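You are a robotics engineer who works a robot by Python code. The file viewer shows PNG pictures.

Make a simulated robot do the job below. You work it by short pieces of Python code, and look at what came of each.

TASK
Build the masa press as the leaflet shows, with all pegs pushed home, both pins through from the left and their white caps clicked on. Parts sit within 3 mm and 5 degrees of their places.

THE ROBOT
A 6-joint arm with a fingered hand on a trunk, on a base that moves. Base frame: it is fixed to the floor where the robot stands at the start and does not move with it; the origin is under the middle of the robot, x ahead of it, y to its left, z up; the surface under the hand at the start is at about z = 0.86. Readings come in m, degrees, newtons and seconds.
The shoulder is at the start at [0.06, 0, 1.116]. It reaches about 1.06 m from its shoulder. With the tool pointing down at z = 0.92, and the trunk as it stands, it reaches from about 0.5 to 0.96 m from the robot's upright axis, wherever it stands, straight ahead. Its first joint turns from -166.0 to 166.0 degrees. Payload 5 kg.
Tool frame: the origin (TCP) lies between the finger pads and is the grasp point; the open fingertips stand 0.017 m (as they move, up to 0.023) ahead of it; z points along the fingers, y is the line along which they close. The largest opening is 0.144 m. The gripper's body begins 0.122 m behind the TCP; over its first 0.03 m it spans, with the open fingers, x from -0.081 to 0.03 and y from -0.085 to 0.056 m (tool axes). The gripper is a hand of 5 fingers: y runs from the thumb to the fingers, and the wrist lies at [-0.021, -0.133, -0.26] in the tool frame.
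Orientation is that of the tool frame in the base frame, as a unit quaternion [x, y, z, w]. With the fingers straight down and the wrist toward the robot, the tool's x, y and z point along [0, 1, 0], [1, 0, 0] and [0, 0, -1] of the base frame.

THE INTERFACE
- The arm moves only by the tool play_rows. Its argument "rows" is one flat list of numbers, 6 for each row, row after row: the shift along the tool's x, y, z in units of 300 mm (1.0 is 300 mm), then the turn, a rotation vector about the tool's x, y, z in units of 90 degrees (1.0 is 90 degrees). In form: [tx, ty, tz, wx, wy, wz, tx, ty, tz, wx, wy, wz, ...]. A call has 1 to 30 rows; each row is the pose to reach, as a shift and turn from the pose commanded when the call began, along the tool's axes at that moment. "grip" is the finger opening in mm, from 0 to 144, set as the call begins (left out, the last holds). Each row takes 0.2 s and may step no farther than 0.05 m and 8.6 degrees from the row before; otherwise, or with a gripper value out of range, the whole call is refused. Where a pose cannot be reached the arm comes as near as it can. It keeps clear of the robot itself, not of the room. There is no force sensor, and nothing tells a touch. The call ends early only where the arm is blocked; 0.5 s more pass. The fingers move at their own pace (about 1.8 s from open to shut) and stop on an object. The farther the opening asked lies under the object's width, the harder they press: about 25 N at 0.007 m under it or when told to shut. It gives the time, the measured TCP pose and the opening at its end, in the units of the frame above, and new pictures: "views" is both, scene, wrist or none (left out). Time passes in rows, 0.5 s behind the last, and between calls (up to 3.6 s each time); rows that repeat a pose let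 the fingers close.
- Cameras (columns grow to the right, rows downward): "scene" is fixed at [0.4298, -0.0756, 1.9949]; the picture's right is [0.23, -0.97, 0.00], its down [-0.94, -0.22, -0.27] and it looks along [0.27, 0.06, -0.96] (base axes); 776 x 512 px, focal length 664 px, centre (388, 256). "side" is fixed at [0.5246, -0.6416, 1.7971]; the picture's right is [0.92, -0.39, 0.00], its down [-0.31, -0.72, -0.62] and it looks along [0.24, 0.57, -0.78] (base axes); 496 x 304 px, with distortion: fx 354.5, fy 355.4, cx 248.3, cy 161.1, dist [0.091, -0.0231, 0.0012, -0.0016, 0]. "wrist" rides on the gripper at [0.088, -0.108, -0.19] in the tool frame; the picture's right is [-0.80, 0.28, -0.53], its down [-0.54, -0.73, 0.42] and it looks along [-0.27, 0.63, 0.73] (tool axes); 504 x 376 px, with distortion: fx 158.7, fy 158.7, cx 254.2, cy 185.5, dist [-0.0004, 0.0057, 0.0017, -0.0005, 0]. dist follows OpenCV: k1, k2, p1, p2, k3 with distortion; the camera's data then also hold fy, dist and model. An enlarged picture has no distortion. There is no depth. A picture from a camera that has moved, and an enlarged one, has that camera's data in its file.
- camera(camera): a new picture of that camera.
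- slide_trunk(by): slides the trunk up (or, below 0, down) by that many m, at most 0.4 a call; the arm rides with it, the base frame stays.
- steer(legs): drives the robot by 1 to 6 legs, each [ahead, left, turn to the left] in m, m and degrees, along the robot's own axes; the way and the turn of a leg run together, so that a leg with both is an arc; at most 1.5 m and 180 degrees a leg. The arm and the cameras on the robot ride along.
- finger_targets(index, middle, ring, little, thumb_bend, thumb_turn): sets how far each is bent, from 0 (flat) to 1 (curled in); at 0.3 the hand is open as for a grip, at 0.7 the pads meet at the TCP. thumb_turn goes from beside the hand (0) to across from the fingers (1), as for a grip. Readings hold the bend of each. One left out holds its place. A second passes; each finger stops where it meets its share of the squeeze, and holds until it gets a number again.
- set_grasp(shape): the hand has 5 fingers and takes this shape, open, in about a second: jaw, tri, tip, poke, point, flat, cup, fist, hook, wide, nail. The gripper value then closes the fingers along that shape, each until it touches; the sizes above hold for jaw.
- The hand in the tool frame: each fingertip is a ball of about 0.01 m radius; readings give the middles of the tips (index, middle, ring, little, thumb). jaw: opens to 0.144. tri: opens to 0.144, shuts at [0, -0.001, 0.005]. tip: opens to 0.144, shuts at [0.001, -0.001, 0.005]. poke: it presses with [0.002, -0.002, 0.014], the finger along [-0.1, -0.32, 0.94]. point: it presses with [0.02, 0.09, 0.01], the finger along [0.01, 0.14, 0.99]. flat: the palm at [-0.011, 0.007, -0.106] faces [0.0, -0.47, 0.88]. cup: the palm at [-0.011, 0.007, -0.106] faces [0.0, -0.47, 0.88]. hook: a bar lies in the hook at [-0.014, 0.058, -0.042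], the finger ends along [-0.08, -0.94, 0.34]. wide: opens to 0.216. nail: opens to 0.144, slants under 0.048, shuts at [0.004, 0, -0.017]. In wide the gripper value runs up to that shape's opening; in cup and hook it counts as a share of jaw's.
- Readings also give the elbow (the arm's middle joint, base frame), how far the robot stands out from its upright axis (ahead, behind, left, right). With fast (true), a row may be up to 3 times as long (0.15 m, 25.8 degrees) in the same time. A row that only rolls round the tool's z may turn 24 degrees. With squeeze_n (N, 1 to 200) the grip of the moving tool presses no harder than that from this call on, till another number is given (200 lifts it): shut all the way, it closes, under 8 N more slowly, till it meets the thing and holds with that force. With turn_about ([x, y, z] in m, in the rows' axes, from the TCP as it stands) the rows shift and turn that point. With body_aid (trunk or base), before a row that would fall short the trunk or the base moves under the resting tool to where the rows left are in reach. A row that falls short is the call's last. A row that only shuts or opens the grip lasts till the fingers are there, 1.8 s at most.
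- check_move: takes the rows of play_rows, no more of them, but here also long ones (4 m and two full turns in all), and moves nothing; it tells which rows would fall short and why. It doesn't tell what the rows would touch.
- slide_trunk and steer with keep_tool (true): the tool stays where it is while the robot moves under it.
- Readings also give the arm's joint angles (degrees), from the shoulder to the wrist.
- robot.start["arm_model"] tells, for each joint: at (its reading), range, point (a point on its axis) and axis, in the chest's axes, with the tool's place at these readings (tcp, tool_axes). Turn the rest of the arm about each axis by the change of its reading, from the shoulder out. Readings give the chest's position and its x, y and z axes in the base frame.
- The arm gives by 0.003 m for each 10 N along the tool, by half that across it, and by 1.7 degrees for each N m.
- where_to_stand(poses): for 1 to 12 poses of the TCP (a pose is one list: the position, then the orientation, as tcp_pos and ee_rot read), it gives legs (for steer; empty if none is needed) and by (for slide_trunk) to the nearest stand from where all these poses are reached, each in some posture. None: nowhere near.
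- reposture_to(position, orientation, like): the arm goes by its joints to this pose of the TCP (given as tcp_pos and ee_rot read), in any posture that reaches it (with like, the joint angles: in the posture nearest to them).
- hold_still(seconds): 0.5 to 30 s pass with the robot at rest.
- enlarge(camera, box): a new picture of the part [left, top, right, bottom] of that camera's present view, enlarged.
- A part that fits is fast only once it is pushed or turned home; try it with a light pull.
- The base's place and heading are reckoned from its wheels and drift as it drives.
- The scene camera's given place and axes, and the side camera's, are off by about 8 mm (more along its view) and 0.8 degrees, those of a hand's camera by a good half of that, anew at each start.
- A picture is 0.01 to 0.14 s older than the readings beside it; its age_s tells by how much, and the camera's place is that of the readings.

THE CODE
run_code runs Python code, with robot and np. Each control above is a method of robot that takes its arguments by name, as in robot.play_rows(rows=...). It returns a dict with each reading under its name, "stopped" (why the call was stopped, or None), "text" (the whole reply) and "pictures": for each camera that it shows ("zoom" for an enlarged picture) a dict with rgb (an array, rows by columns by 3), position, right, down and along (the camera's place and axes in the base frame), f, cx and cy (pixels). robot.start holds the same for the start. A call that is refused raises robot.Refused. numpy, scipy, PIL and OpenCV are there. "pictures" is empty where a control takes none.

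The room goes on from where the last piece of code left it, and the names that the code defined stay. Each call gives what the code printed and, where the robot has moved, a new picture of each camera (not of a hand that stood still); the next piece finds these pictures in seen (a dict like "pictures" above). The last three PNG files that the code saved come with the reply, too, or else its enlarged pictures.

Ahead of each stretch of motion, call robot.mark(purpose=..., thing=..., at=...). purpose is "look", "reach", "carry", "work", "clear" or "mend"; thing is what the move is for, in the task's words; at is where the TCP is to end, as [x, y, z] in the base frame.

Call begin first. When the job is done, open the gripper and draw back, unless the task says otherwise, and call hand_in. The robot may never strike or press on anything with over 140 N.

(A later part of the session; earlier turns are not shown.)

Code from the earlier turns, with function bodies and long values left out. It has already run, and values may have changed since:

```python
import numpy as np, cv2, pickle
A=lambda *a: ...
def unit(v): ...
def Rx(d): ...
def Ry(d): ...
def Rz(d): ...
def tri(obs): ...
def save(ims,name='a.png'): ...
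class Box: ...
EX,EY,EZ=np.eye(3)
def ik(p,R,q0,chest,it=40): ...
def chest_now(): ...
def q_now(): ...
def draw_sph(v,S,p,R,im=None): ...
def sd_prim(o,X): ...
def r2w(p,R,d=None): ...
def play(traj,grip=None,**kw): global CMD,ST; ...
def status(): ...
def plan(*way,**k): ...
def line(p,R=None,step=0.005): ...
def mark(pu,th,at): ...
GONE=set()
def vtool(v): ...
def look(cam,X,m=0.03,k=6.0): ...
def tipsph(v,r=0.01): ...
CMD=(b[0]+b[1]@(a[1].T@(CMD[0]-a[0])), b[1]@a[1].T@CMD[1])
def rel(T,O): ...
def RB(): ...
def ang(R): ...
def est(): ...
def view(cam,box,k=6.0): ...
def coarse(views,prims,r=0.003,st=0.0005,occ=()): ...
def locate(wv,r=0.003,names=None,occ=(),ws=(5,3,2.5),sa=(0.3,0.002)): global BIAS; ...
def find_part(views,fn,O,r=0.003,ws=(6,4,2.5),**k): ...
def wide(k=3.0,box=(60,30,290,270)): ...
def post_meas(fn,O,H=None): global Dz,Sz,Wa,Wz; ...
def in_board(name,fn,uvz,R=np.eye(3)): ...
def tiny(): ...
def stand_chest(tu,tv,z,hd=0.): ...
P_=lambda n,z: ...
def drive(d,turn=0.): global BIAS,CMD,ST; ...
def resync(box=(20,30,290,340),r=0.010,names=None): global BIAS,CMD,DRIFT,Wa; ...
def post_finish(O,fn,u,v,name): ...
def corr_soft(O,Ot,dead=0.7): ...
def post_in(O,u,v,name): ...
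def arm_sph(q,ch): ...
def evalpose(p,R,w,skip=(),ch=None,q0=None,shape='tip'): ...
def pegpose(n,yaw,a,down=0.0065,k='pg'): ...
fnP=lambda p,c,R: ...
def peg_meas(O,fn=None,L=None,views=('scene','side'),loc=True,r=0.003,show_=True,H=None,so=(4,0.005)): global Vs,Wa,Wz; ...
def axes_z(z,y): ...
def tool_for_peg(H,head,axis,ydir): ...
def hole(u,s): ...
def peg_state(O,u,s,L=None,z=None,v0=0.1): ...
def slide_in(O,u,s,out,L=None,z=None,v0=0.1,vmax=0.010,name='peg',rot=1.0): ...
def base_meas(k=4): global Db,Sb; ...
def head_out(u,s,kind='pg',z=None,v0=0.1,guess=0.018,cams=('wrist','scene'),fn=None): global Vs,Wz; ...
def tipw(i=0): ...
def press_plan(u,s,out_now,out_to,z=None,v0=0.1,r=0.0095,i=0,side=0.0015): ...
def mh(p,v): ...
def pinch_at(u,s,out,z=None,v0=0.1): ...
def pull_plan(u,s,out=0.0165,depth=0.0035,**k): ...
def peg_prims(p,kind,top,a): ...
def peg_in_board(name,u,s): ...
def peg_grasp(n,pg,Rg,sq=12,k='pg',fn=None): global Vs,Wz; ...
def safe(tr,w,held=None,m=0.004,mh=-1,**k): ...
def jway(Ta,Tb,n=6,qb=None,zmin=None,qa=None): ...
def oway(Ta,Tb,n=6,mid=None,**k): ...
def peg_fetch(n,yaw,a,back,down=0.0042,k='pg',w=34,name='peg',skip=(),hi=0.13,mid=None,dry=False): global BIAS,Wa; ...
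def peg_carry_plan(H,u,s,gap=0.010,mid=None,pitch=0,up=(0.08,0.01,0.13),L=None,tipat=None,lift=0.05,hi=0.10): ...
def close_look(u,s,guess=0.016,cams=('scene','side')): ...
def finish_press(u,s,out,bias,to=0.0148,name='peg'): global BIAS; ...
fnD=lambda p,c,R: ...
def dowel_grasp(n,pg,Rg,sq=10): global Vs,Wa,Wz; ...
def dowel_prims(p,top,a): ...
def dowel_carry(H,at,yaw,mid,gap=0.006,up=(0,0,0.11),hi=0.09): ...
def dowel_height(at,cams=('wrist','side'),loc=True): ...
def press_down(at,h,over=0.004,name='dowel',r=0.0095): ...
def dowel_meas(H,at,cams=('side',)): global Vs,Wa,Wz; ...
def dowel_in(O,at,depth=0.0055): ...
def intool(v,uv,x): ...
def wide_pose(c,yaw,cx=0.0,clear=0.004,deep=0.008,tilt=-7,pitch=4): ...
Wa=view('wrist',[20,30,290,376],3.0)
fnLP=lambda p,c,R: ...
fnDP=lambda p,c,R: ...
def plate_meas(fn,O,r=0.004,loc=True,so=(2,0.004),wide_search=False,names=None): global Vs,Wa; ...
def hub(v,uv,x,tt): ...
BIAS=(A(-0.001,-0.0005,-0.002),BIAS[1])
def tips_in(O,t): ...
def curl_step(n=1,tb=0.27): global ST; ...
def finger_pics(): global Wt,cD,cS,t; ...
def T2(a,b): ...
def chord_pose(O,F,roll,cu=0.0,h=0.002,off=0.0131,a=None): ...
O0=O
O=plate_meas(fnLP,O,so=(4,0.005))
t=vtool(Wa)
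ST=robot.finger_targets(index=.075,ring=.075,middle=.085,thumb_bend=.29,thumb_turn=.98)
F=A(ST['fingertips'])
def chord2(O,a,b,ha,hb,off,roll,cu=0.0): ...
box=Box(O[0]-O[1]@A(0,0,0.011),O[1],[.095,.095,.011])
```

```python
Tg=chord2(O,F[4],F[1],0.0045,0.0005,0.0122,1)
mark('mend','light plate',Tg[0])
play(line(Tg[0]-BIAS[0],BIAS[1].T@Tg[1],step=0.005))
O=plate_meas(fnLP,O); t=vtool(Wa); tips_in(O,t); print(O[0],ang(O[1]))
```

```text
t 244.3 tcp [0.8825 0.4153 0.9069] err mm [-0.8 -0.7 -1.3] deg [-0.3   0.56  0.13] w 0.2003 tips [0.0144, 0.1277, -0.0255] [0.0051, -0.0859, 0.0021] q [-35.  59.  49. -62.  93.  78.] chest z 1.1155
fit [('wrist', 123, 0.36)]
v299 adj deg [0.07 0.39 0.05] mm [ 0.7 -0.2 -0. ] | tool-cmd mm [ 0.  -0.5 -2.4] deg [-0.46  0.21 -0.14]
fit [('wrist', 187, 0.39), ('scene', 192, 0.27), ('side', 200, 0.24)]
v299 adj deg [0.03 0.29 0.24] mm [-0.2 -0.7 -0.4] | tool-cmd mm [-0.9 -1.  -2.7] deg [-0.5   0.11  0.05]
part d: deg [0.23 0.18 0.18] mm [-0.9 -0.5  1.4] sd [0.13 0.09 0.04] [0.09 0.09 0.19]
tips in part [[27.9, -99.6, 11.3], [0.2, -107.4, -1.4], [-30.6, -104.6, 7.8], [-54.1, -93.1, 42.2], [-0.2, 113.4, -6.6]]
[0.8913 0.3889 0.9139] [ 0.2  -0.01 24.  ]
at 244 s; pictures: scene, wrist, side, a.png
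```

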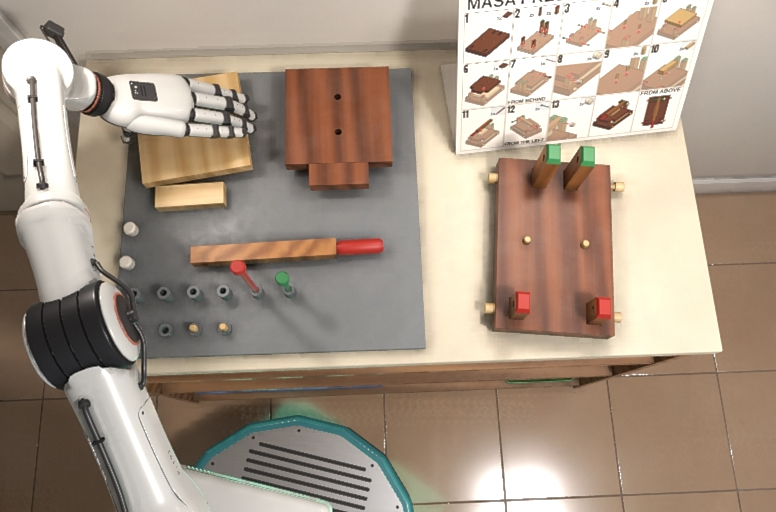

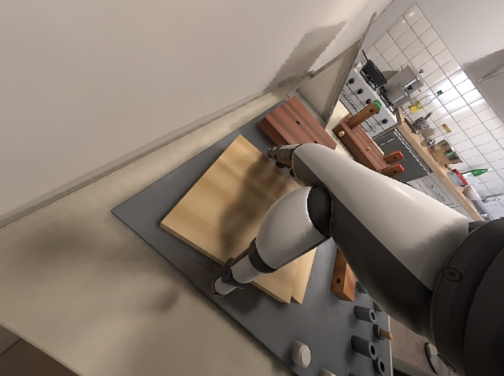

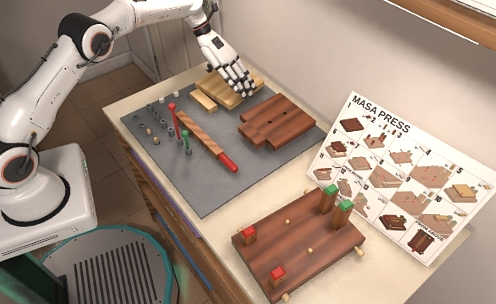

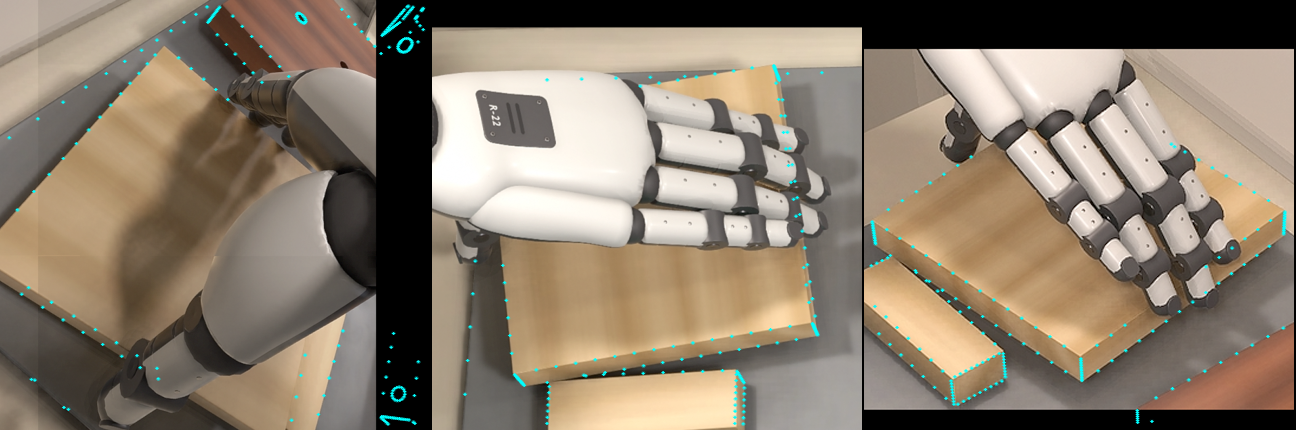

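```python
ST=robot.finger_targets(middle=.2,thumb_bend=.45,thumb_turn=.98); status()
print(A(ST['fingertips']),ST['bend'])
GONE.add('blk') if False else None
O=plate_meas(fnLP,O,wide_search=True); O=plate_meas(fnLP,O); t=vtool(Wa); tips_in(O,t); print(O[0],ang(O[1]))
```

```text
t 245.3 tcp [0.8823 0.4139 0.9089] err mm [-1.  -2.1  0.7] deg [-0.79  0.19  0.12] w 0.2055 tips [0.0144, 0.1277, -0.0255] [0.009, -0.0914, -0.0005] q [-35.  59.  49. -63.  93.  78.] chest z 1.1156
[[ 0.0144  0.1277 -0.0255]
 [-0.0171  0.118  -0.0035]
 [-0.0444  0.1276 -0.023 ]
 [-0.0661  0.1125 -0.0572]
 [ 0.009  -0.0914 -0.0005]] [0.05, 0.15, 0.07, 0.0, 0.24, 0.97]
fit [('wrist', 126, 0.27)]
v302 adj deg [-0.45 -0.22  0.1 ] mm [ 0.7 -1.6  1.6] | tool-cmd mm [ 0.7 -2.2 -0.8] deg [-0.91 -0.01 -0.04]
fit [('wrist', 185, 0.37), ('scene', 184, 0.38), ('side', 197, 0.34)]
v302 adj deg [-0.57 -0.32  0.23] mm [-0.1 -1.9  0.9] | tool-cmd mm [-0.1 -2.4 -1.5] deg [-1.04 -0.11  0.09]
part d: deg [ 0.06  0.06 -0.27] mm [-0.7  0.   0.4] sd [0.13 0.09 0.05] [0.09 0.09 0.2 ]
fit [('wrist', 125, 0.27)]
v305 adj deg [-0.03 -0.02  0.02] mm [-0.1 -0.  -0.2] | tool-cmd mm [ 0.6 -2.2 -1. ] deg [-0.94 -0.04 -0.01]
fit [('wrist', 184, 0.38), ('scene', 152, 0.52), ('side', 199, 0.33)]
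v305 adj deg [-0.14 -0.12  0.14] mm [-0.9 -0.3 -0.8] | tool-cmd mm [-0.1 -2.4 -1.6] deg [-1.04 -0.13  0.1 ]
part d: deg [-0.01  0.03  0.03] mm [-0.7 -0.   0.6] sd [0.13 0.09 0.04] [0.09 0.09 0.2 ]
tips in part [[31.2, -109.7, 13.7], [-0.9, -103.1, -8.6], [-27.1, -116.6, 10.1], [-51.0, -105.5, 44.4], [-0.2, 107.9, -3.9]]
[0.8876 0.3979 0.9143] [ 0.27  0.07 22.27]
at 245 s; pictures: scene, wrist, side, a.png
```

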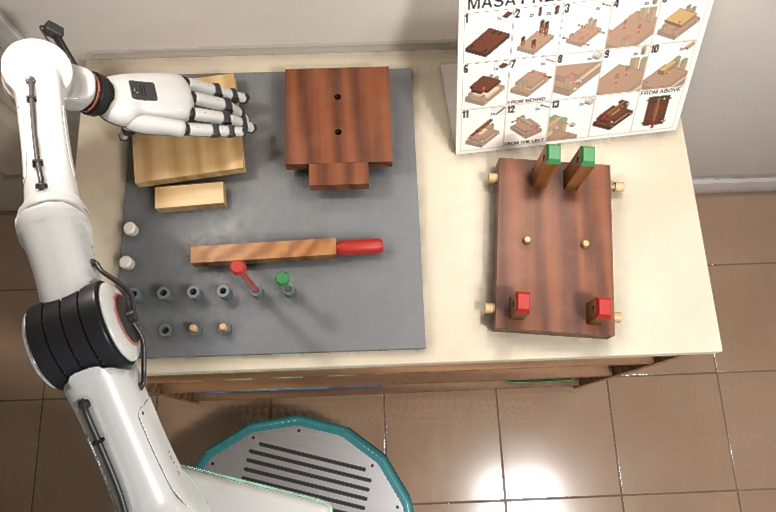

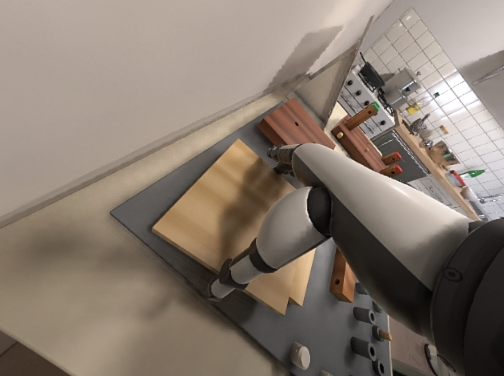

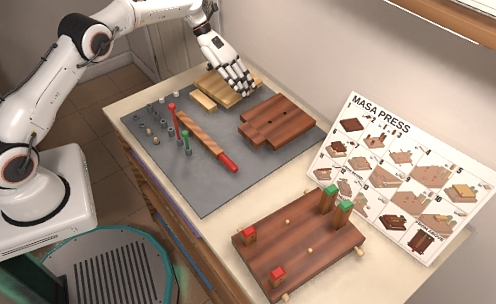

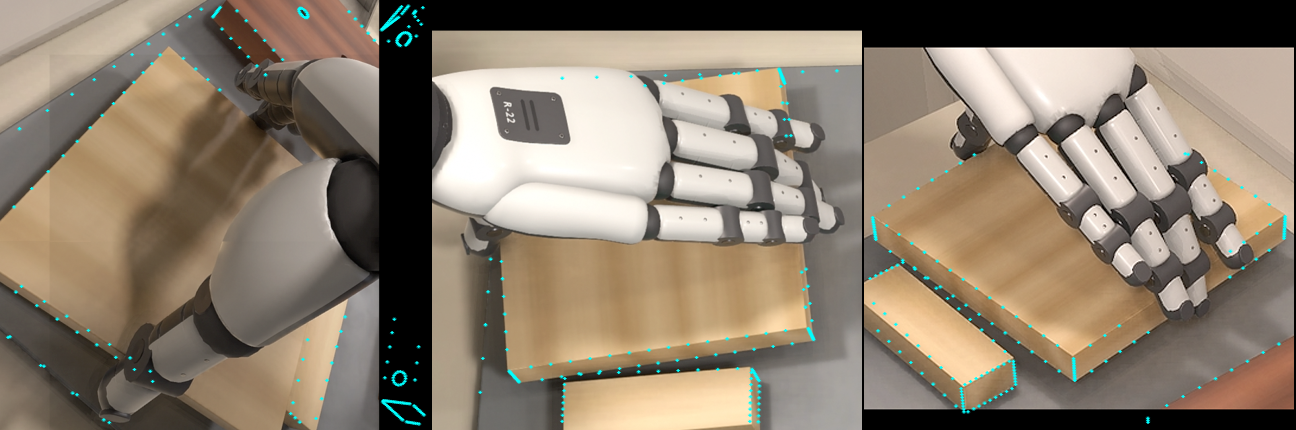

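```python
H0=rel(t,O); O0=O
mark('carry','light plate',CMD[0]+A(0,0,0.010))
play(line(CMD[0]+A(0,0,0.010),step=0.0035))
print(A(ST['fingertips'])[[1,2,4]],ST['bend'])
O=(O0[0]+A(0,0,0.005),O0[1])
O=plate_meas(fnLP,O,r=0.007,so=(4,0.005)); O=plate_meas(fnLP,O,so=(4,0.005)); t=vtool(Wa); tips_in(O,t); print((O[0]-O0[0])*1000,ang(O0[1].T@O[1]))
```

```text
t 246.4 tcp [0.8834 0.4156 0.9174] err mm [ 0.1 -0.4 -0.8] deg [-0.21  0.7   0.02] w 0.2044 tips [0.0144, 0.1277, -0.0255] [0.009, -0.09, -0.0012] q [-35.  59.  48. -63.  94.  76.] chest z 1.1155
[[-0.0164  0.1077  0.0025]
 [-0.0444  0.1276 -0.023 ]
 [ 0.009  -0.09   -0.0012]] [0.05, 0.19, 0.07, 0.0, 0.24, 0.98]
fit [('wrist', 127, 0.36)]
v308 adj deg [ 0.44  0.26 -0.07] mm [ 0.2  1.4 -1.7] | tool-cmd mm [ 0.8 -0.8 -2.7] deg [-0.5   0.23 -0.08]
coarse [-7.   7.   2.3]
fit [('wrist', 185, 0.38), ('scene', 143, 0.44), ('side', 187, 0.27)]
v308 adj deg [0.23 0.1  0.03] mm [-0.5  1.3 -3.1] | tool-cmd mm [ 0.2 -0.9 -4.1] deg [-0.71  0.06  0.01]
part d: deg [-2.29 -0.76  0.14] mm [ 2.2  4.8 -7.2] sd [0.13 0.11 0.04] [0.09 0.09 0.21]
fit [('wrist', 124, 0.31)]
v311 adj deg [ 0.04  0.09 -0.01] mm [0.1 0.  0.4] | tool-cmd mm [ 0.9 -0.7 -2.4] deg [-0.46  0.32 -0.1 ]
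fit [('wrist', 191, 0.37), ('scene', 151, 0.47), ('side', 189, 0.24)]
v311 adj deg [-0.01  0.26  0.12] mm [-0.7 -0.3  0.6] | tool-cmd mm [ 0.1 -1.  -2.1] deg [-0.51  0.49  0.04]
part d: deg [-0.08  0.   -0.01] mm [ 0.1 -0.   0.5] sd [0.13 0.1  0.04] [0.09 0.09 0.21]
tips in part [[31.6, -122.4, 16.2], [-1.0, -103.6, -10.5], [-26.8, -128.9, 12.5], [-50.5, -119.6, 47.4], [0.9, 94.5, 11.5]]
[-4.7932 11.8152 -0.0663] [-2.48  0.19  0.13]
at 246 s; pictures: scene, wrist, side, a.png
```

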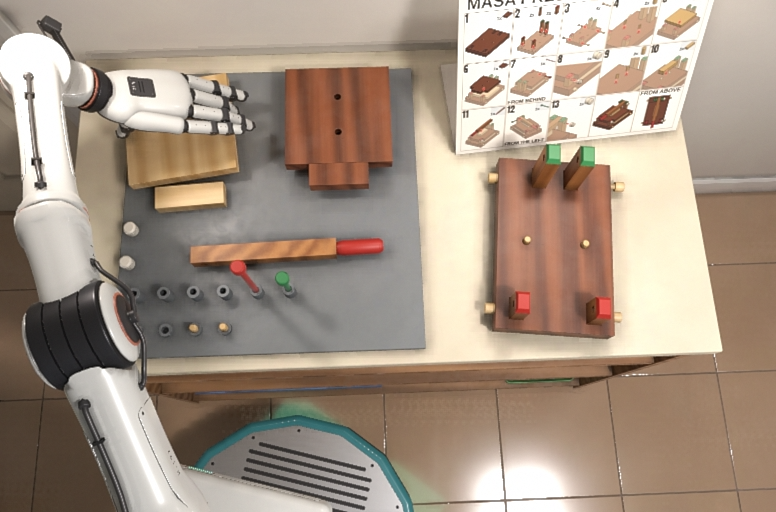

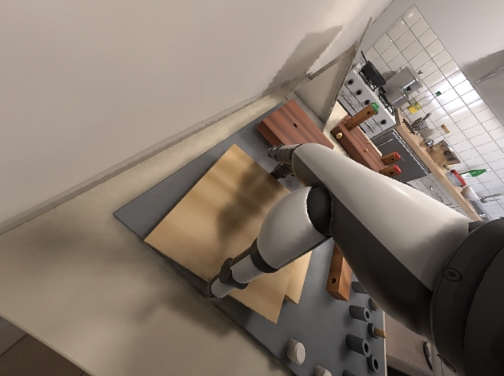

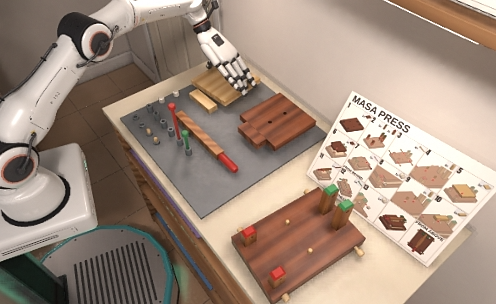

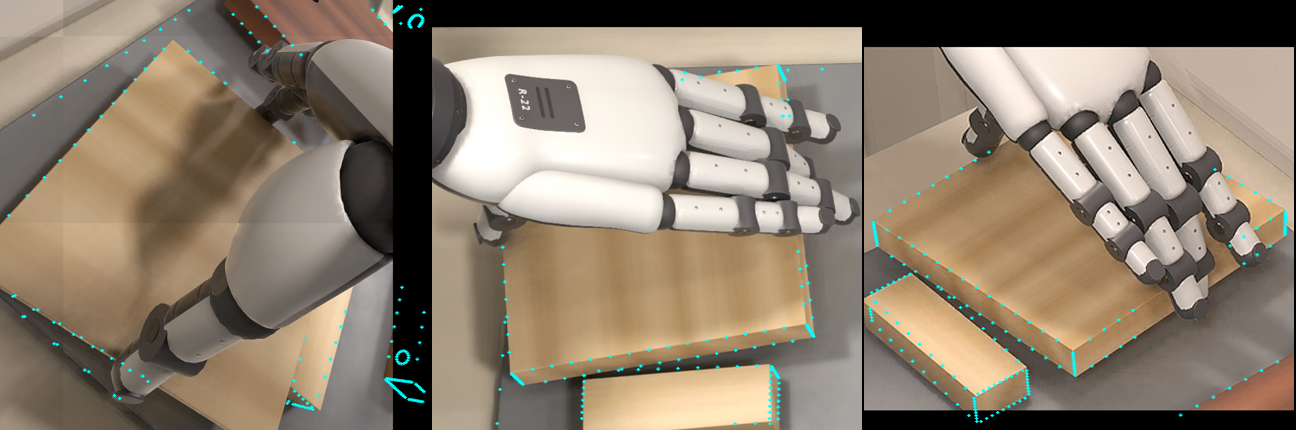

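```python
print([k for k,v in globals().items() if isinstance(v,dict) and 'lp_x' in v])
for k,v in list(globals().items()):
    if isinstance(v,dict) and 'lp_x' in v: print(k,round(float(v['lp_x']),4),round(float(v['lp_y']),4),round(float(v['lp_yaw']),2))
c_=O[0]
D2=look('side',[c_+O[1]@A(-.095,-.095,-.02),c_+O[1]@A(.095,-.095,-.02),c_+O[1]@A(-.095,0.05,-.02)],0.03)
W2=view('wrist',[130,90,340,330],5)
g=lambda v:(255*(v.rgb/255.)**0.55).astype(np.uint8)
save([g(D2),g(W2)],'a.png')
```

```text
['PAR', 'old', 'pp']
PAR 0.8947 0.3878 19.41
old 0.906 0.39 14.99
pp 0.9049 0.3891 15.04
at 246 s; pictures: a.png
```

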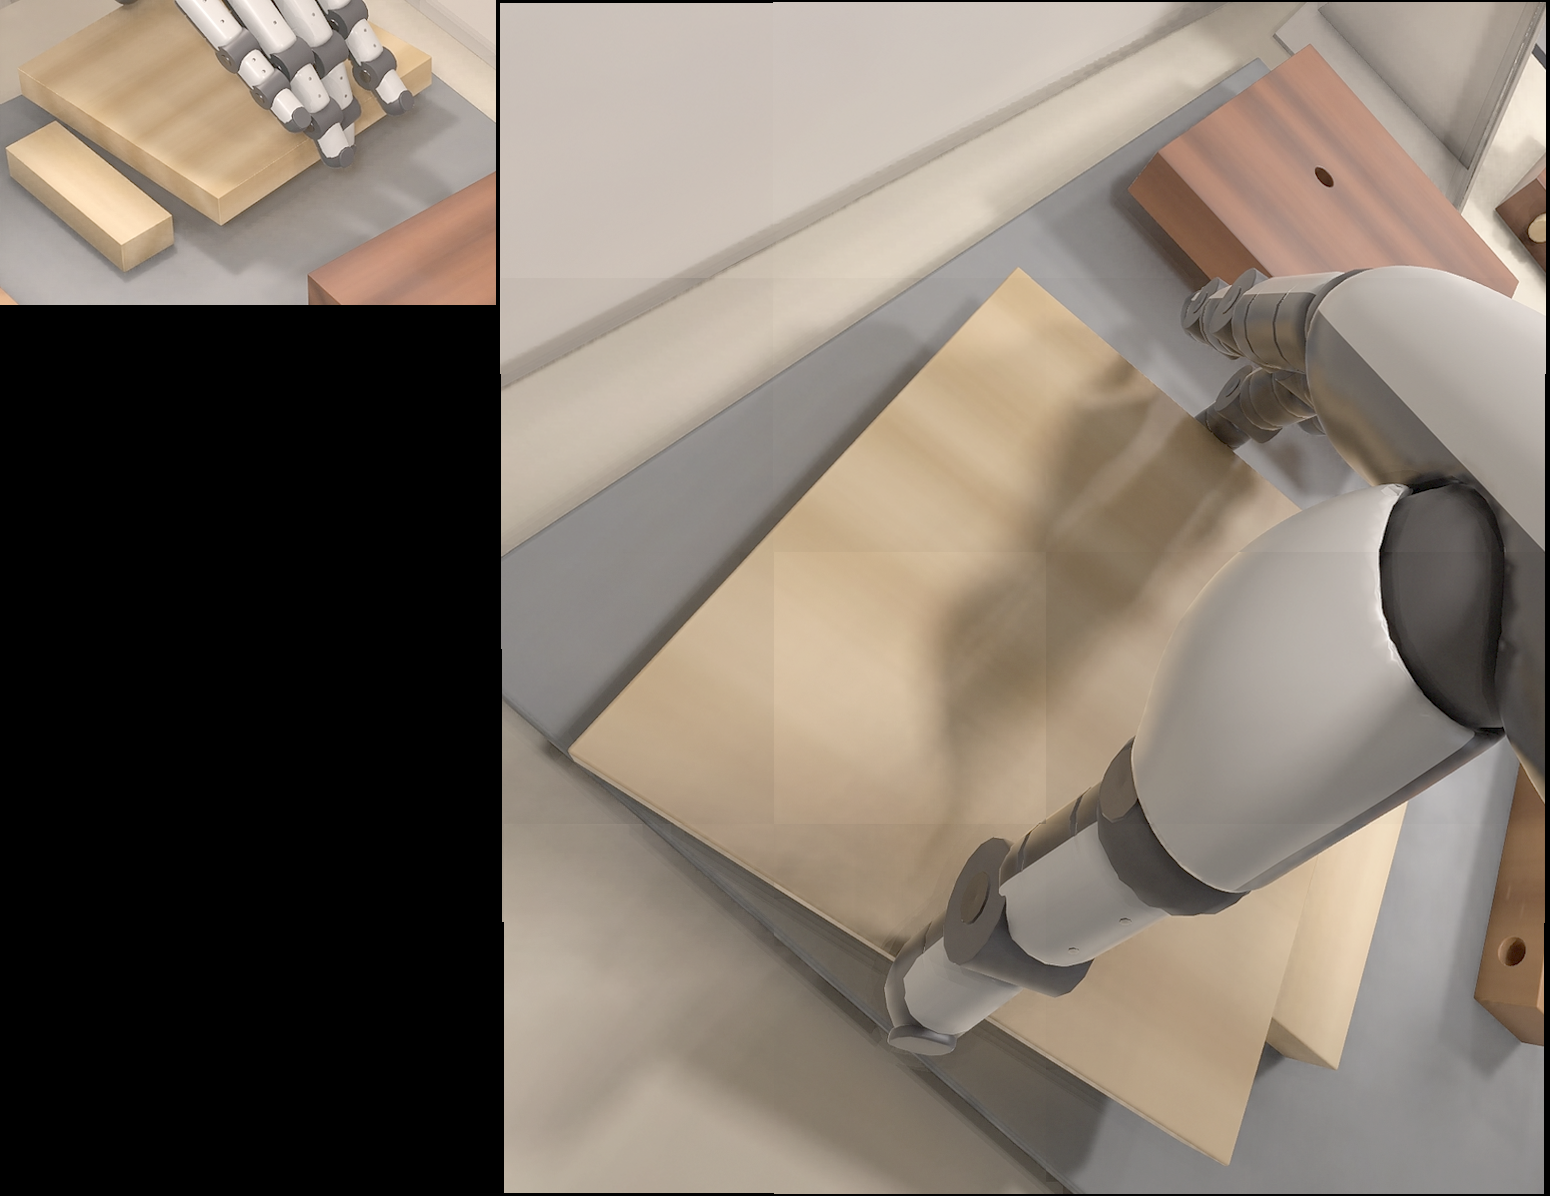

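```python
F=A(ST['fingertips']); Xt=t[0]+t[1]@(F[4]+A(0,0.008,-0.02))
S2=look('scene',[Xt],0.035); D2=look('side',[Xt],0.035); W2=view('wrist',[195,235,275,315],6)
up=lambda v,k: cv2.resize((255*(draw_sph(v,tipsph(v),*t)/255.)**0.6).astype(np.uint8),None,fx=k,fy=k,interpolation=cv2.INTER_CUBIC)
s2=S2.around(Xt,0.04,500); d2=D2.around(Xt,0.04,500); w2=W2.around(Xt,0.04,500)
save([up(s2,1),up(d2,1),up(w2,1)],'a.png'); print(s2.rgb.shape,d2.rgb.shape,w2.rgb.shape)
```

```text
(500, 500, 3) (500, 500, 3) (500, 500, 3)
at 246 s; pictures: a.png
```

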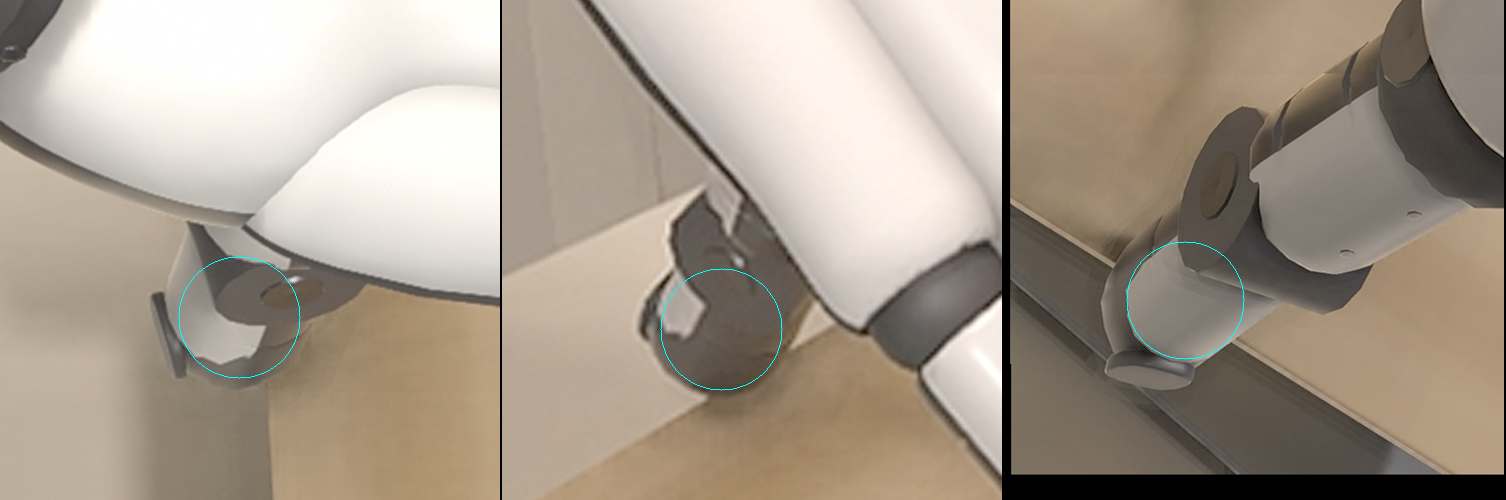

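```python
r=tri([(s2,(293,293)),(d2,(731-502,252))]); X=r[0] if isinstance(r,tuple) else r; hm=(X-t[0])@t[1]; print('hub -x',np.round(hm*1000,1), r if isinstance(r,tuple) else '')
print('ball',F[4])
for x in (0.016,0.018,0.020,0.022,0.024):
    h=hub(w2,(1219-1004,184),x,t); m=(h+hm)/2; d=F[4]-m; print(np.round(h*1000,1),'width',round(np.linalg.norm(h-hm)*1000,1),'axis.link',round(unit(h-hm)@unit(d),2),'L',round(np.linalg.norm(d)*1000,1),'splay',round(np.degrees(np.arctan2(-d[1],d[2])),1),'lean',round(np.degrees(np.arctan2(d[0],d[2])),1))
r=tri([(s2,(168,335)),(w2,(1149-1004,369)),(d2,(646-502,318))]); X=r[0] if isinstance(r,tuple) else r; print('nail',np.round((X-t[0])@t[1]*1000,1))
tiny()
```

```text
hub -x [ -5.8 -74.  -33.2] (array([0.8429, 0.4749, 0.953 ]), [1.17, 1.17])
ball [ 0.009  -0.09   -0.0012]
[ 16.  -74.5 -14.5] width 28.7 axis.link 0.64 L 27.9 splay 34.9 lean 9.7
[ 18.  -75.4 -19.6] width 27.4 axis.link 0.53 L 29.6 splay 31.3 lean 6.5
[ 20.  -76.3 -24.7] width 27.2 axis.link 0.37 L 31.5 splay 28.2 lean 3.9
[ 22.  -77.2 -29.8] width 28.2 axis.link 0.18 L 33.6 splay 25.4 lean 1.7
[ 24.  -78.2 -34.9] width 30.1 axis.link -0.0 L 35.7 splay 23.0 lean -0.2
nail [   8.6 -102.1    1.7]
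at 246 s; pictures: none, as the robot has not moved
```

```python
mark('mend','light plate',CMD[0])
ST=robot.finger_targets(middle=.09,thumb_bend=.17,thumb_turn=.98); status()
print(A(ST['fingertips']),ST['bend'])
O=(O[0],Rz(22.4))
O=plate_meas(fnLP,O,wide_search=True,so=(4,0.005)); O=plate_meas(fnLP,O,so=(4,0.005)); t=vtool(Wa); tips_in(O,t); print(O[0],ang(O[1]))
```

```text
t 247.5 tcp [0.8835 0.4157 0.9174] err mm [ 0.2 -0.3 -0.8] deg [-0.21  0.7   0.02] w 0.2125 tips [0.0144, 0.1277, -0.0255] [0.0059, -0.0974, -0.0033] q [-35.  59.  48. -63.  94.  76.] chest z 1.1156
[[ 0.0144  0.1277 -0.0255]
 [-0.0154  0.1317 -0.0122]
 [-0.0444  0.1276 -0.023 ]
 [-0.0661  0.1125 -0.0572]
 [ 0.0059 -0.0974 -0.0033]] [0.05, 0.09, 0.07, 0.0, 0.25, 0.96]
fit [('wrist', 125, 0.28)]
v319 adj deg [-0.03 -0.04  0.02] mm [ 0.1  0.1 -0. ] | tool-cmd mm [ 1.  -0.6 -2.4] deg [-0.49  0.28 -0.08]
fit [('wrist', 193, 0.39), ('scene', 148, 0.45), ('side', 187, 0.27)]
v319 adj deg [0.03 0.25 0.15] mm [-0.7  0.1  1.1] | tool-cmd mm [ 0.2 -0.7 -1.2] deg [-0.43  0.57  0.05]
part d: deg [-0.03 -0.03 -0.04] mm [-0.4 -0.1  0.1] sd [0.12 0.1  0.04] [0.09 0.1  0.2 ]
fit [('wrist', 126, 0.28)]
v322 adj deg [ 0.   -0.01 -0.01] mm [ 0.  0. -0.] | tool-cmd mm [ 1.  -0.6 -2.4] deg [-0.49  0.27 -0.08]
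fit [('wrist', 192, 0.37), ('scene', 145, 0.45), ('side', 190, 0.26)]
v322 adj deg [0.05 0.29 0.12] mm [-0.7 -0.1  1.1] | tool-cmd mm [ 0.3 -0.7 -1.3] deg [-0.44  0.57  0.05]
part d: deg [ 0.04 -0.01 -0.  ] mm [-0.  -0.   0.1] sd [0.12 0.1  0.04] [0.09 0.1  0.21]
tips in part [[32.3, -125.4, 21.9], [3.3, -132.1, 8.0], [-26.1, -132.0, 18.7], [-49.6, -121.5, 53.4], [-2.5, 98.1, 11.8]]
[0.8811 0.4132 0.9138] [ 0.   -0.04 22.36]
at 248 s; pictures: scene, wrist, side, a.png
```

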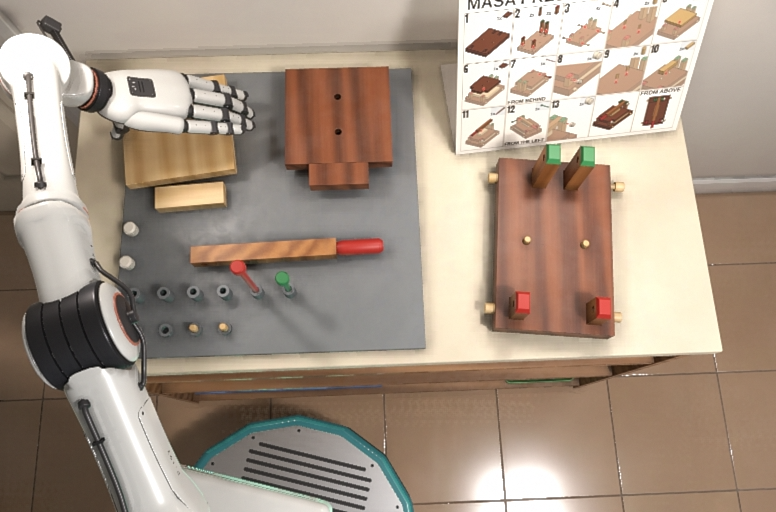

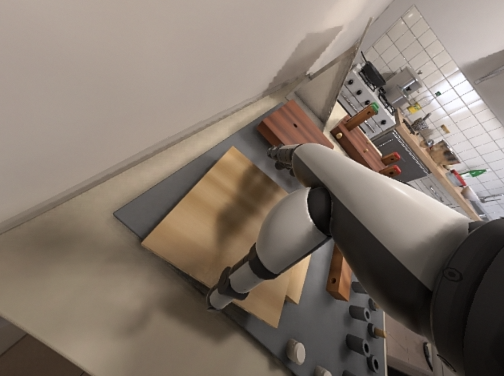

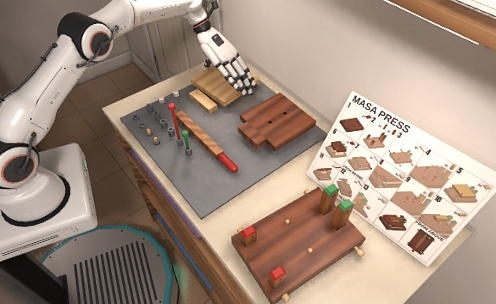

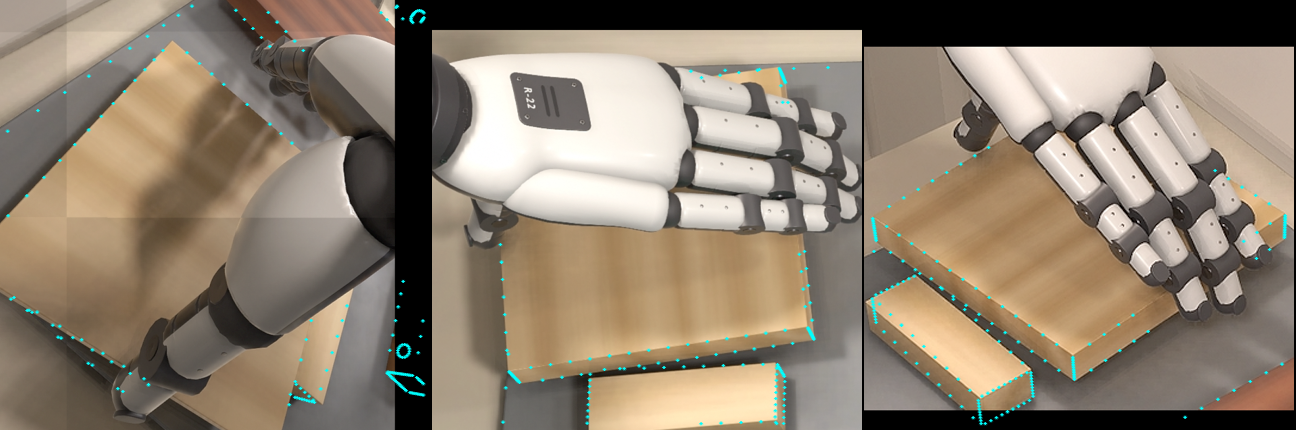

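```python
mark('mend','light plate',CMD[0]+A(0,0,0.008))
play(line(CMD[0]+A(0,0.004,0.009),step=0.006))
ST=robot.finger_targets(index=.035,ring=.035,middle=.05,thumb_bend=.355,thumb_turn=.98); status()
F=A(ST['fingertips']); print(F,ST['bend'])
O=plate_meas(fnLP,O); t=vtool(Wa); tips_in(O,t); print(O[0],ang(O[1]))
box=Box(O[0]-O[1]@A(0,0,0.011),O[1],[.095,.095,.011])
for roll in (0,2,4):
    T_=chord2(O,F[4],F[1],0.005,-0.004,0.011,roll); X=F@T_[1].T+T_[0]
    q,e=ik(*T_,q_now(),r2w(*chest_now()))
    print(roll,np.round((sd_prim(box,X)-0.01)*1000,1),np.round((X-O[0])@O[1]*1000).tolist(),np.round(q),round(e,4),ang(T_[1]@est()[1].T),'pitch',np.degrees(np.arcsin(-T_[1][2,1])))
```

```text
t 248.3 tcp [0.8832 0.4187 0.927 ] err mm [-0.1 -1.3 -0.2] deg [-0.21  0.7   0.02] w 0.2125 tips [0.0144, 0.1277, -0.0255] [0.0046, -0.0987, -0.0024] q [-35.  59.  46. -63.  96.  75.] chest z 1.1155
t 249.5 tcp [0.8832 0.4187 0.927 ] err mm [-0.1 -1.3 -0.2] deg [-0.21  0.7   0.02] w 0.2002 tips [0.016, 0.1334, -0.0306] [0.0038, -0.0793, 0.0043] q [-35.  59.  46. -63.  96.  75.] chest z 1.1156
[[ 0.016   0.1334 -0.0306]
 [-0.0164  0.1406 -0.0185]
 [-0.0444  0.1338 -0.0293]
 [-0.0661  0.1125 -0.0572]
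 [ 0.0038 -0.0793  0.0043]] [0.02, 0.05, 0.03, 0.0, 0.3, 1.0]
fit [('wrist', 147, 0.23)]
v325 adj deg [0.04 0.4  0.01] mm [ 0.2 -0.5  1. ] | tool-cmd mm [ 1.3 -1.1 -1.3] deg [-0.45  0.67 -0.07]
fit [('wrist', 218, 0.42), ('scene', 143, 0.54), ('side', 189, 0.27)]
v325 adj deg [0.01 0.3  0.13] mm [-0.7 -0.5  1. ] | tool-cmd mm [ 0.3 -1.1 -1.4] deg [-0.47  0.57  0.05]
part d: deg [-0.06  0.23 -0.02] mm [-0.7 -0.1  0.5] sd [0.13 0.14 0.04] [0.09 0.09 0.24]
tips in part [[35.9, -127.7, 36.1], [4.7, -138.0, 23.1], [-24.0, -135.1, 33.8], [-48.3, -118.1, 62.4], [-1.0, 83.7, 12.2]]
[0.881  0.4131 0.9136] [-0.01  0.2  22.34]
0 [ 6.8  1.7  6.8 34.1 10.8] [[32.0, -97.0, 17.0], [0.0, -106.0, 4.0], [-29.0, -102.0, 15.0], [-52.0, -85.0, 44.0], [-0.0, 116.0, -5.0]] [-37.  64.  39. -64. 101.  74.] 0.0 [ 0.16  0.7  -1.4 ] pitch 3.603902001306581
2 [ 7.9  1.7  5.9 32.2 10.8] [[31.0, -97.0, 18.0], [0.0, -106.0, 4.0], [-29.0, -103.0, 14.0], [-53.0, -85.0, 42.0], [0.0, 116.0, -5.0]] [-37.  61.  45. -63.  96.  79.] 0.0 [ 0.94 -1.14 -1.31] pitch 3.4179307044815217
4 [ 8.9  1.7  5.1 30.4 10.8] [[31.0, -97.0, 19.0], [0.0, -106.0, 4.0], [-29.0, -103.0, 13.0], [-55.0, -85.0, 40.0], [0.0, 116.0, -5.0]] [-38.  59.  49. -62.  92.  83.] 0.0 [ 1.72 -2.98 -1.23] pitch 3.225054635119214
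at 249 s; pictures: scene, wrist, side, a.png
```

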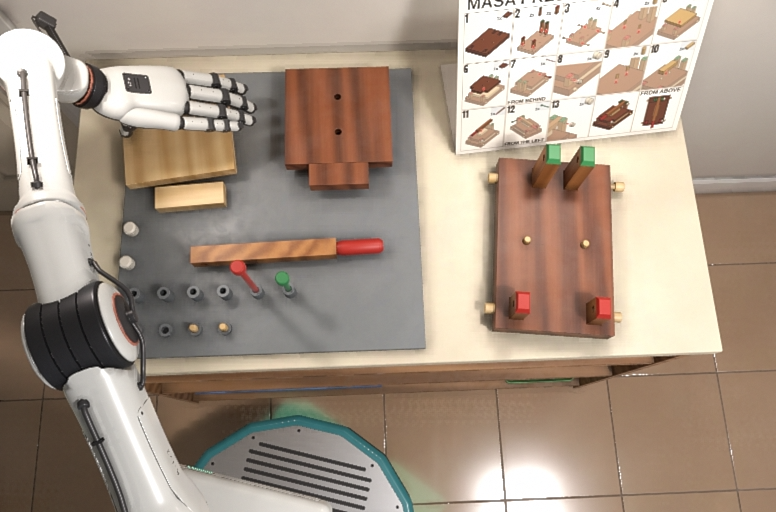

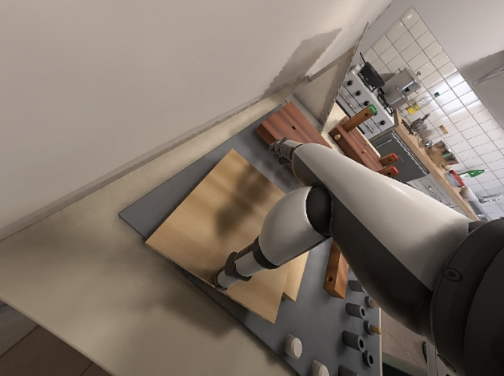

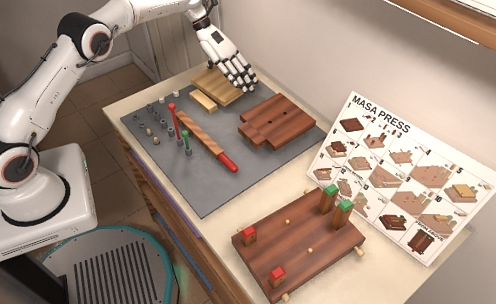

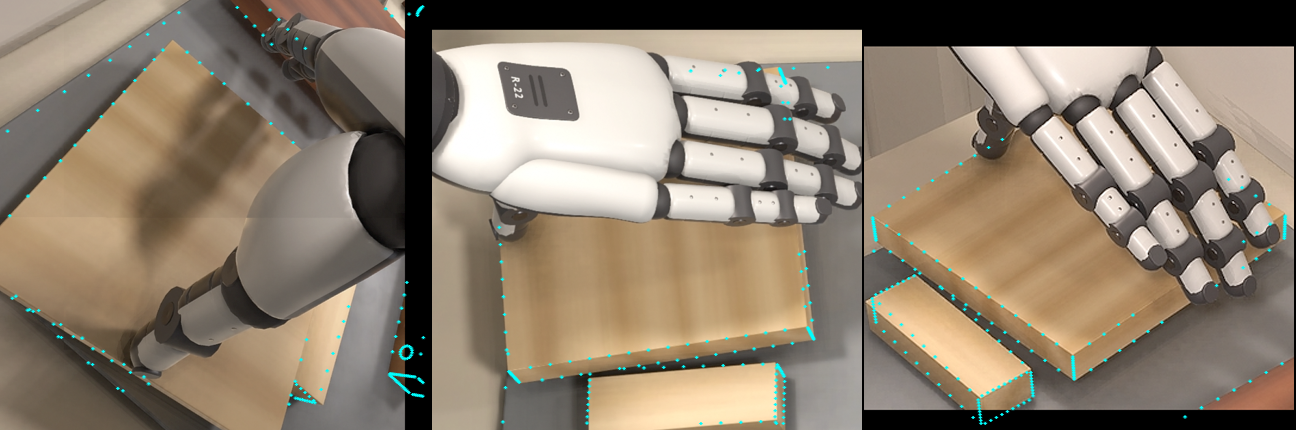

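```python
Tg=chord2(O,F[4],F[1],0.005,-0.004,0.0135,1.5)
pc=Tg[0]-BIAS[0]; Rc=BIAS[1].T@Tg[1]; v_=O[1]@EY
mark('mend','light plate',Tg[0]-v_*0.02)
tr=plan((CMD[0]+A(0,0,0.004)+v_*0.008,CMD[1]),(pc+A(0,0,0.019),Rc),(pc,Rc),vmax=0.012,blend=0.006)
play(tr)
ST=robot.finger_targets(thumb_bend=.385,thumb_turn=.97); status(); F=A(ST['fingertips']); print(F[[1,4]],ST['bend'])
O=plate_meas(fnLP,O); t=vtool(Wa); tips_in(O,t); print(O[0],ang(O[1]))
```

```text
t 251.0 tcp [0.8694 0.445  0.9089] err mm [-0.8 -1.9 -0.4] deg [-0.5   0.47  0.24] w 0.2 tips [0.0162, 0.1316, -0.0297] [0.0038, -0.0793, 0.0043] q [-37.  61.  46. -63.  96.  79.] chest z 1.1156
t 252.3 tcp [0.8695 0.445  0.909 ] err mm [-0.7 -1.9 -0.3] deg [-0.5   0.47  0.24] w 0.2028 tips [0.0162, 0.1316, -0.0297] [0.006, -0.0834, 0.0023] q [-37.  61.  46. -63.  96.  79.] chest z 1.1156
[[-0.0164  0.1406 -0.0185]
 [ 0.006  -0.0834  0.0023]] [0.03, 0.05, 0.03, 0.0, 0.29, 1.0]
fit [('wrist', 155, 0.33)]
v328 adj deg [-0.03 -0.05  0.18] mm [-0.6  0.6  0.4] | tool-cmd mm [ 0.6 -0.5 -0.9] deg [-0.48  0.62  0.11]
fit [('wrist', 215, 0.26), ('scene', 163, 0.39), ('side', 206, 0.21)]
v328 adj deg [-0.02 -0.24  0.33] mm [-1.6  0.6  0.2] | tool-cmd mm [-0.3 -0.5 -1.1] deg [-0.47  0.42  0.26]
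part d: deg [ 0.06 -0.26  0.01] mm [-0.6 -0.3  0.6] sd [0.11 0.08 0.04] [0.08 0.08 0.16]
tips in part [[30.6, -96.2, 17.2], [-0.6, -107.7, 4.5], [-29.4, -104.3, 14.8], [-53.8, -87.0, 43.2], [-0.2, 118.3, -2.5]]
[0.8811 0.4135 0.9135] [ 0.   -0.06 22.35]
at 252 s; pictures: scene, wrist, side, a.png
```

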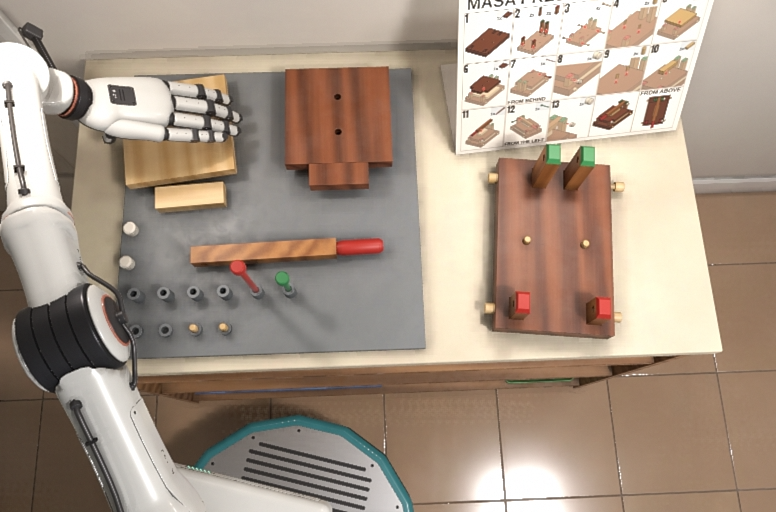

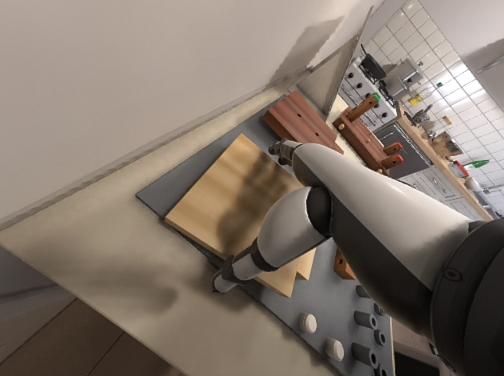

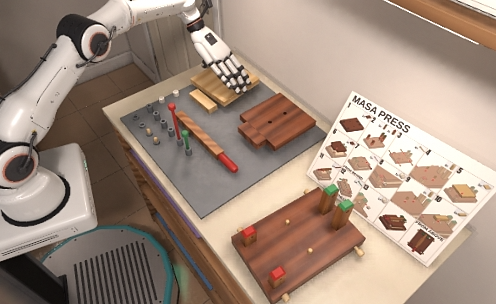

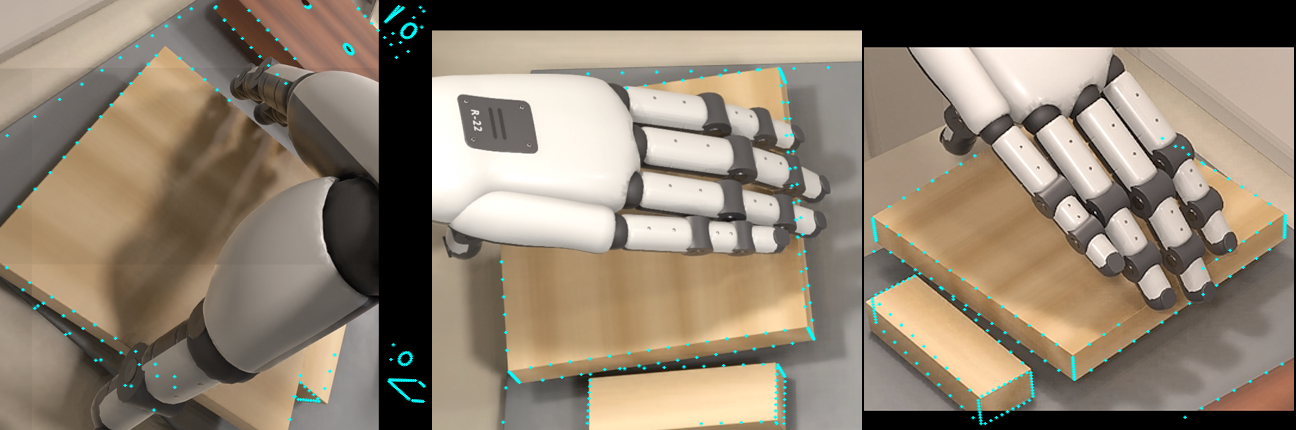

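```python
ST=robot.finger_targets(thumb_bend=.335,thumb_turn=.99); status(); F=A(ST['fingertips']); print(F[[1,4]],ST['bend'])
v_=O[1]@EY
tr=plan((CMD[0]+A(0,0,-0.0015)-v_*0.005,CMD[1]),(CMD[0]+A(0,0,-0.0015)-v_*0.024,CMD[1]),vmax=0.006,blend=0.003)
play(tr)
O=(O[0]-v_*0.018,O[1])
O=plate_meas(fnLP,O,wide_search=True);O=plate_meas(fnLP,O); t=vtool(Wa); tips_in(O,t); print(O[0],ang(O[1]))
```

```text
t 253.6 tcp [0.8695 0.445  0.909 ] err mm [-0.7 -1.9 -0.3] deg [-0.5   0.47  0.24] w 0.1995 tips [0.0162, 0.1316, -0.0297] [0.0029, -0.0783, 0.0039] q [-37.  61.  46. -63.  96.  79.] chest z 1.1156
[[-0.0164  0.1406 -0.0185]
 [ 0.0029 -0.0783  0.0039]] [0.03, 0.05, 0.03, 0.0, 0.3, 0.99]
t 255.1 tcp [0.8792 0.4245 0.9065] err mm [-0.1 -0.2 -1.3] deg [-0.38  0.49  0.24] w 0.2088 tips [0.0162, 0.1316, -0.0297] [0.0119, -0.0898, 0.0016] q [-35.  59.  49. -62.  93.  80.] chest z 1.1156
fit [('wrist', 139, 0.28)]
v331 adj deg [-0.   -0.28  0.01] mm [ 0.   0.1 -1.6] | tool-cmd mm [ 0.6 -0.4 -2.5] deg [-0.49  0.34  0.12]
fit [('wrist', 200, 0.42), ('scene', 152, 0.41), ('side', 202, 0.28)]
v331 adj deg [-0.15 -0.38  0.14] mm [-0.8 -0.1 -2.4] | tool-cmd mm [-0.1 -0.5 -3.3] deg [-0.63  0.24  0.25]
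part d: deg [0.09 0.05 0.06] mm [-0.7 -0.3  1.1] sd [0.13 0.09 0.04] [0.09 0.09 0.19]
fit [('wrist', 135, 0.28)]
v334 adj deg [-0.01 -0.09  0.  ] mm [-0.  -0.  -0.2] | tool-cmd mm [ 0.6 -0.4 -2.7] deg [-0.5   0.25  0.12]
fit [('wrist', 195, 0.4), ('scene', 155, 0.36), ('side', 188, 0.25)]
v334 adj deg [-0.12 -0.2   0.14] mm [-0.8 -0.1 -0.9] | tool-cmd mm [-0.2 -0.6 -3.4] deg [-0.61  0.14  0.25]
part d: deg [-0.    0.02  0.01] mm [-0. -0.  0.] sd [0.12 0.09 0.04] [0.09 0.09 0.19]
tips in part [[33.9, -112.0, 13.9], [3.1, -124.6, 1.1], [-25.8, -122.2, 11.3], [-50.9, -105.5, 39.5], [1.0, 108.3, -6.0]]
[0.8842 0.4071 0.9139] [ 0.1  -0.01 20.42]
at 255 s; pictures: scene, wrist, side, a.png
```

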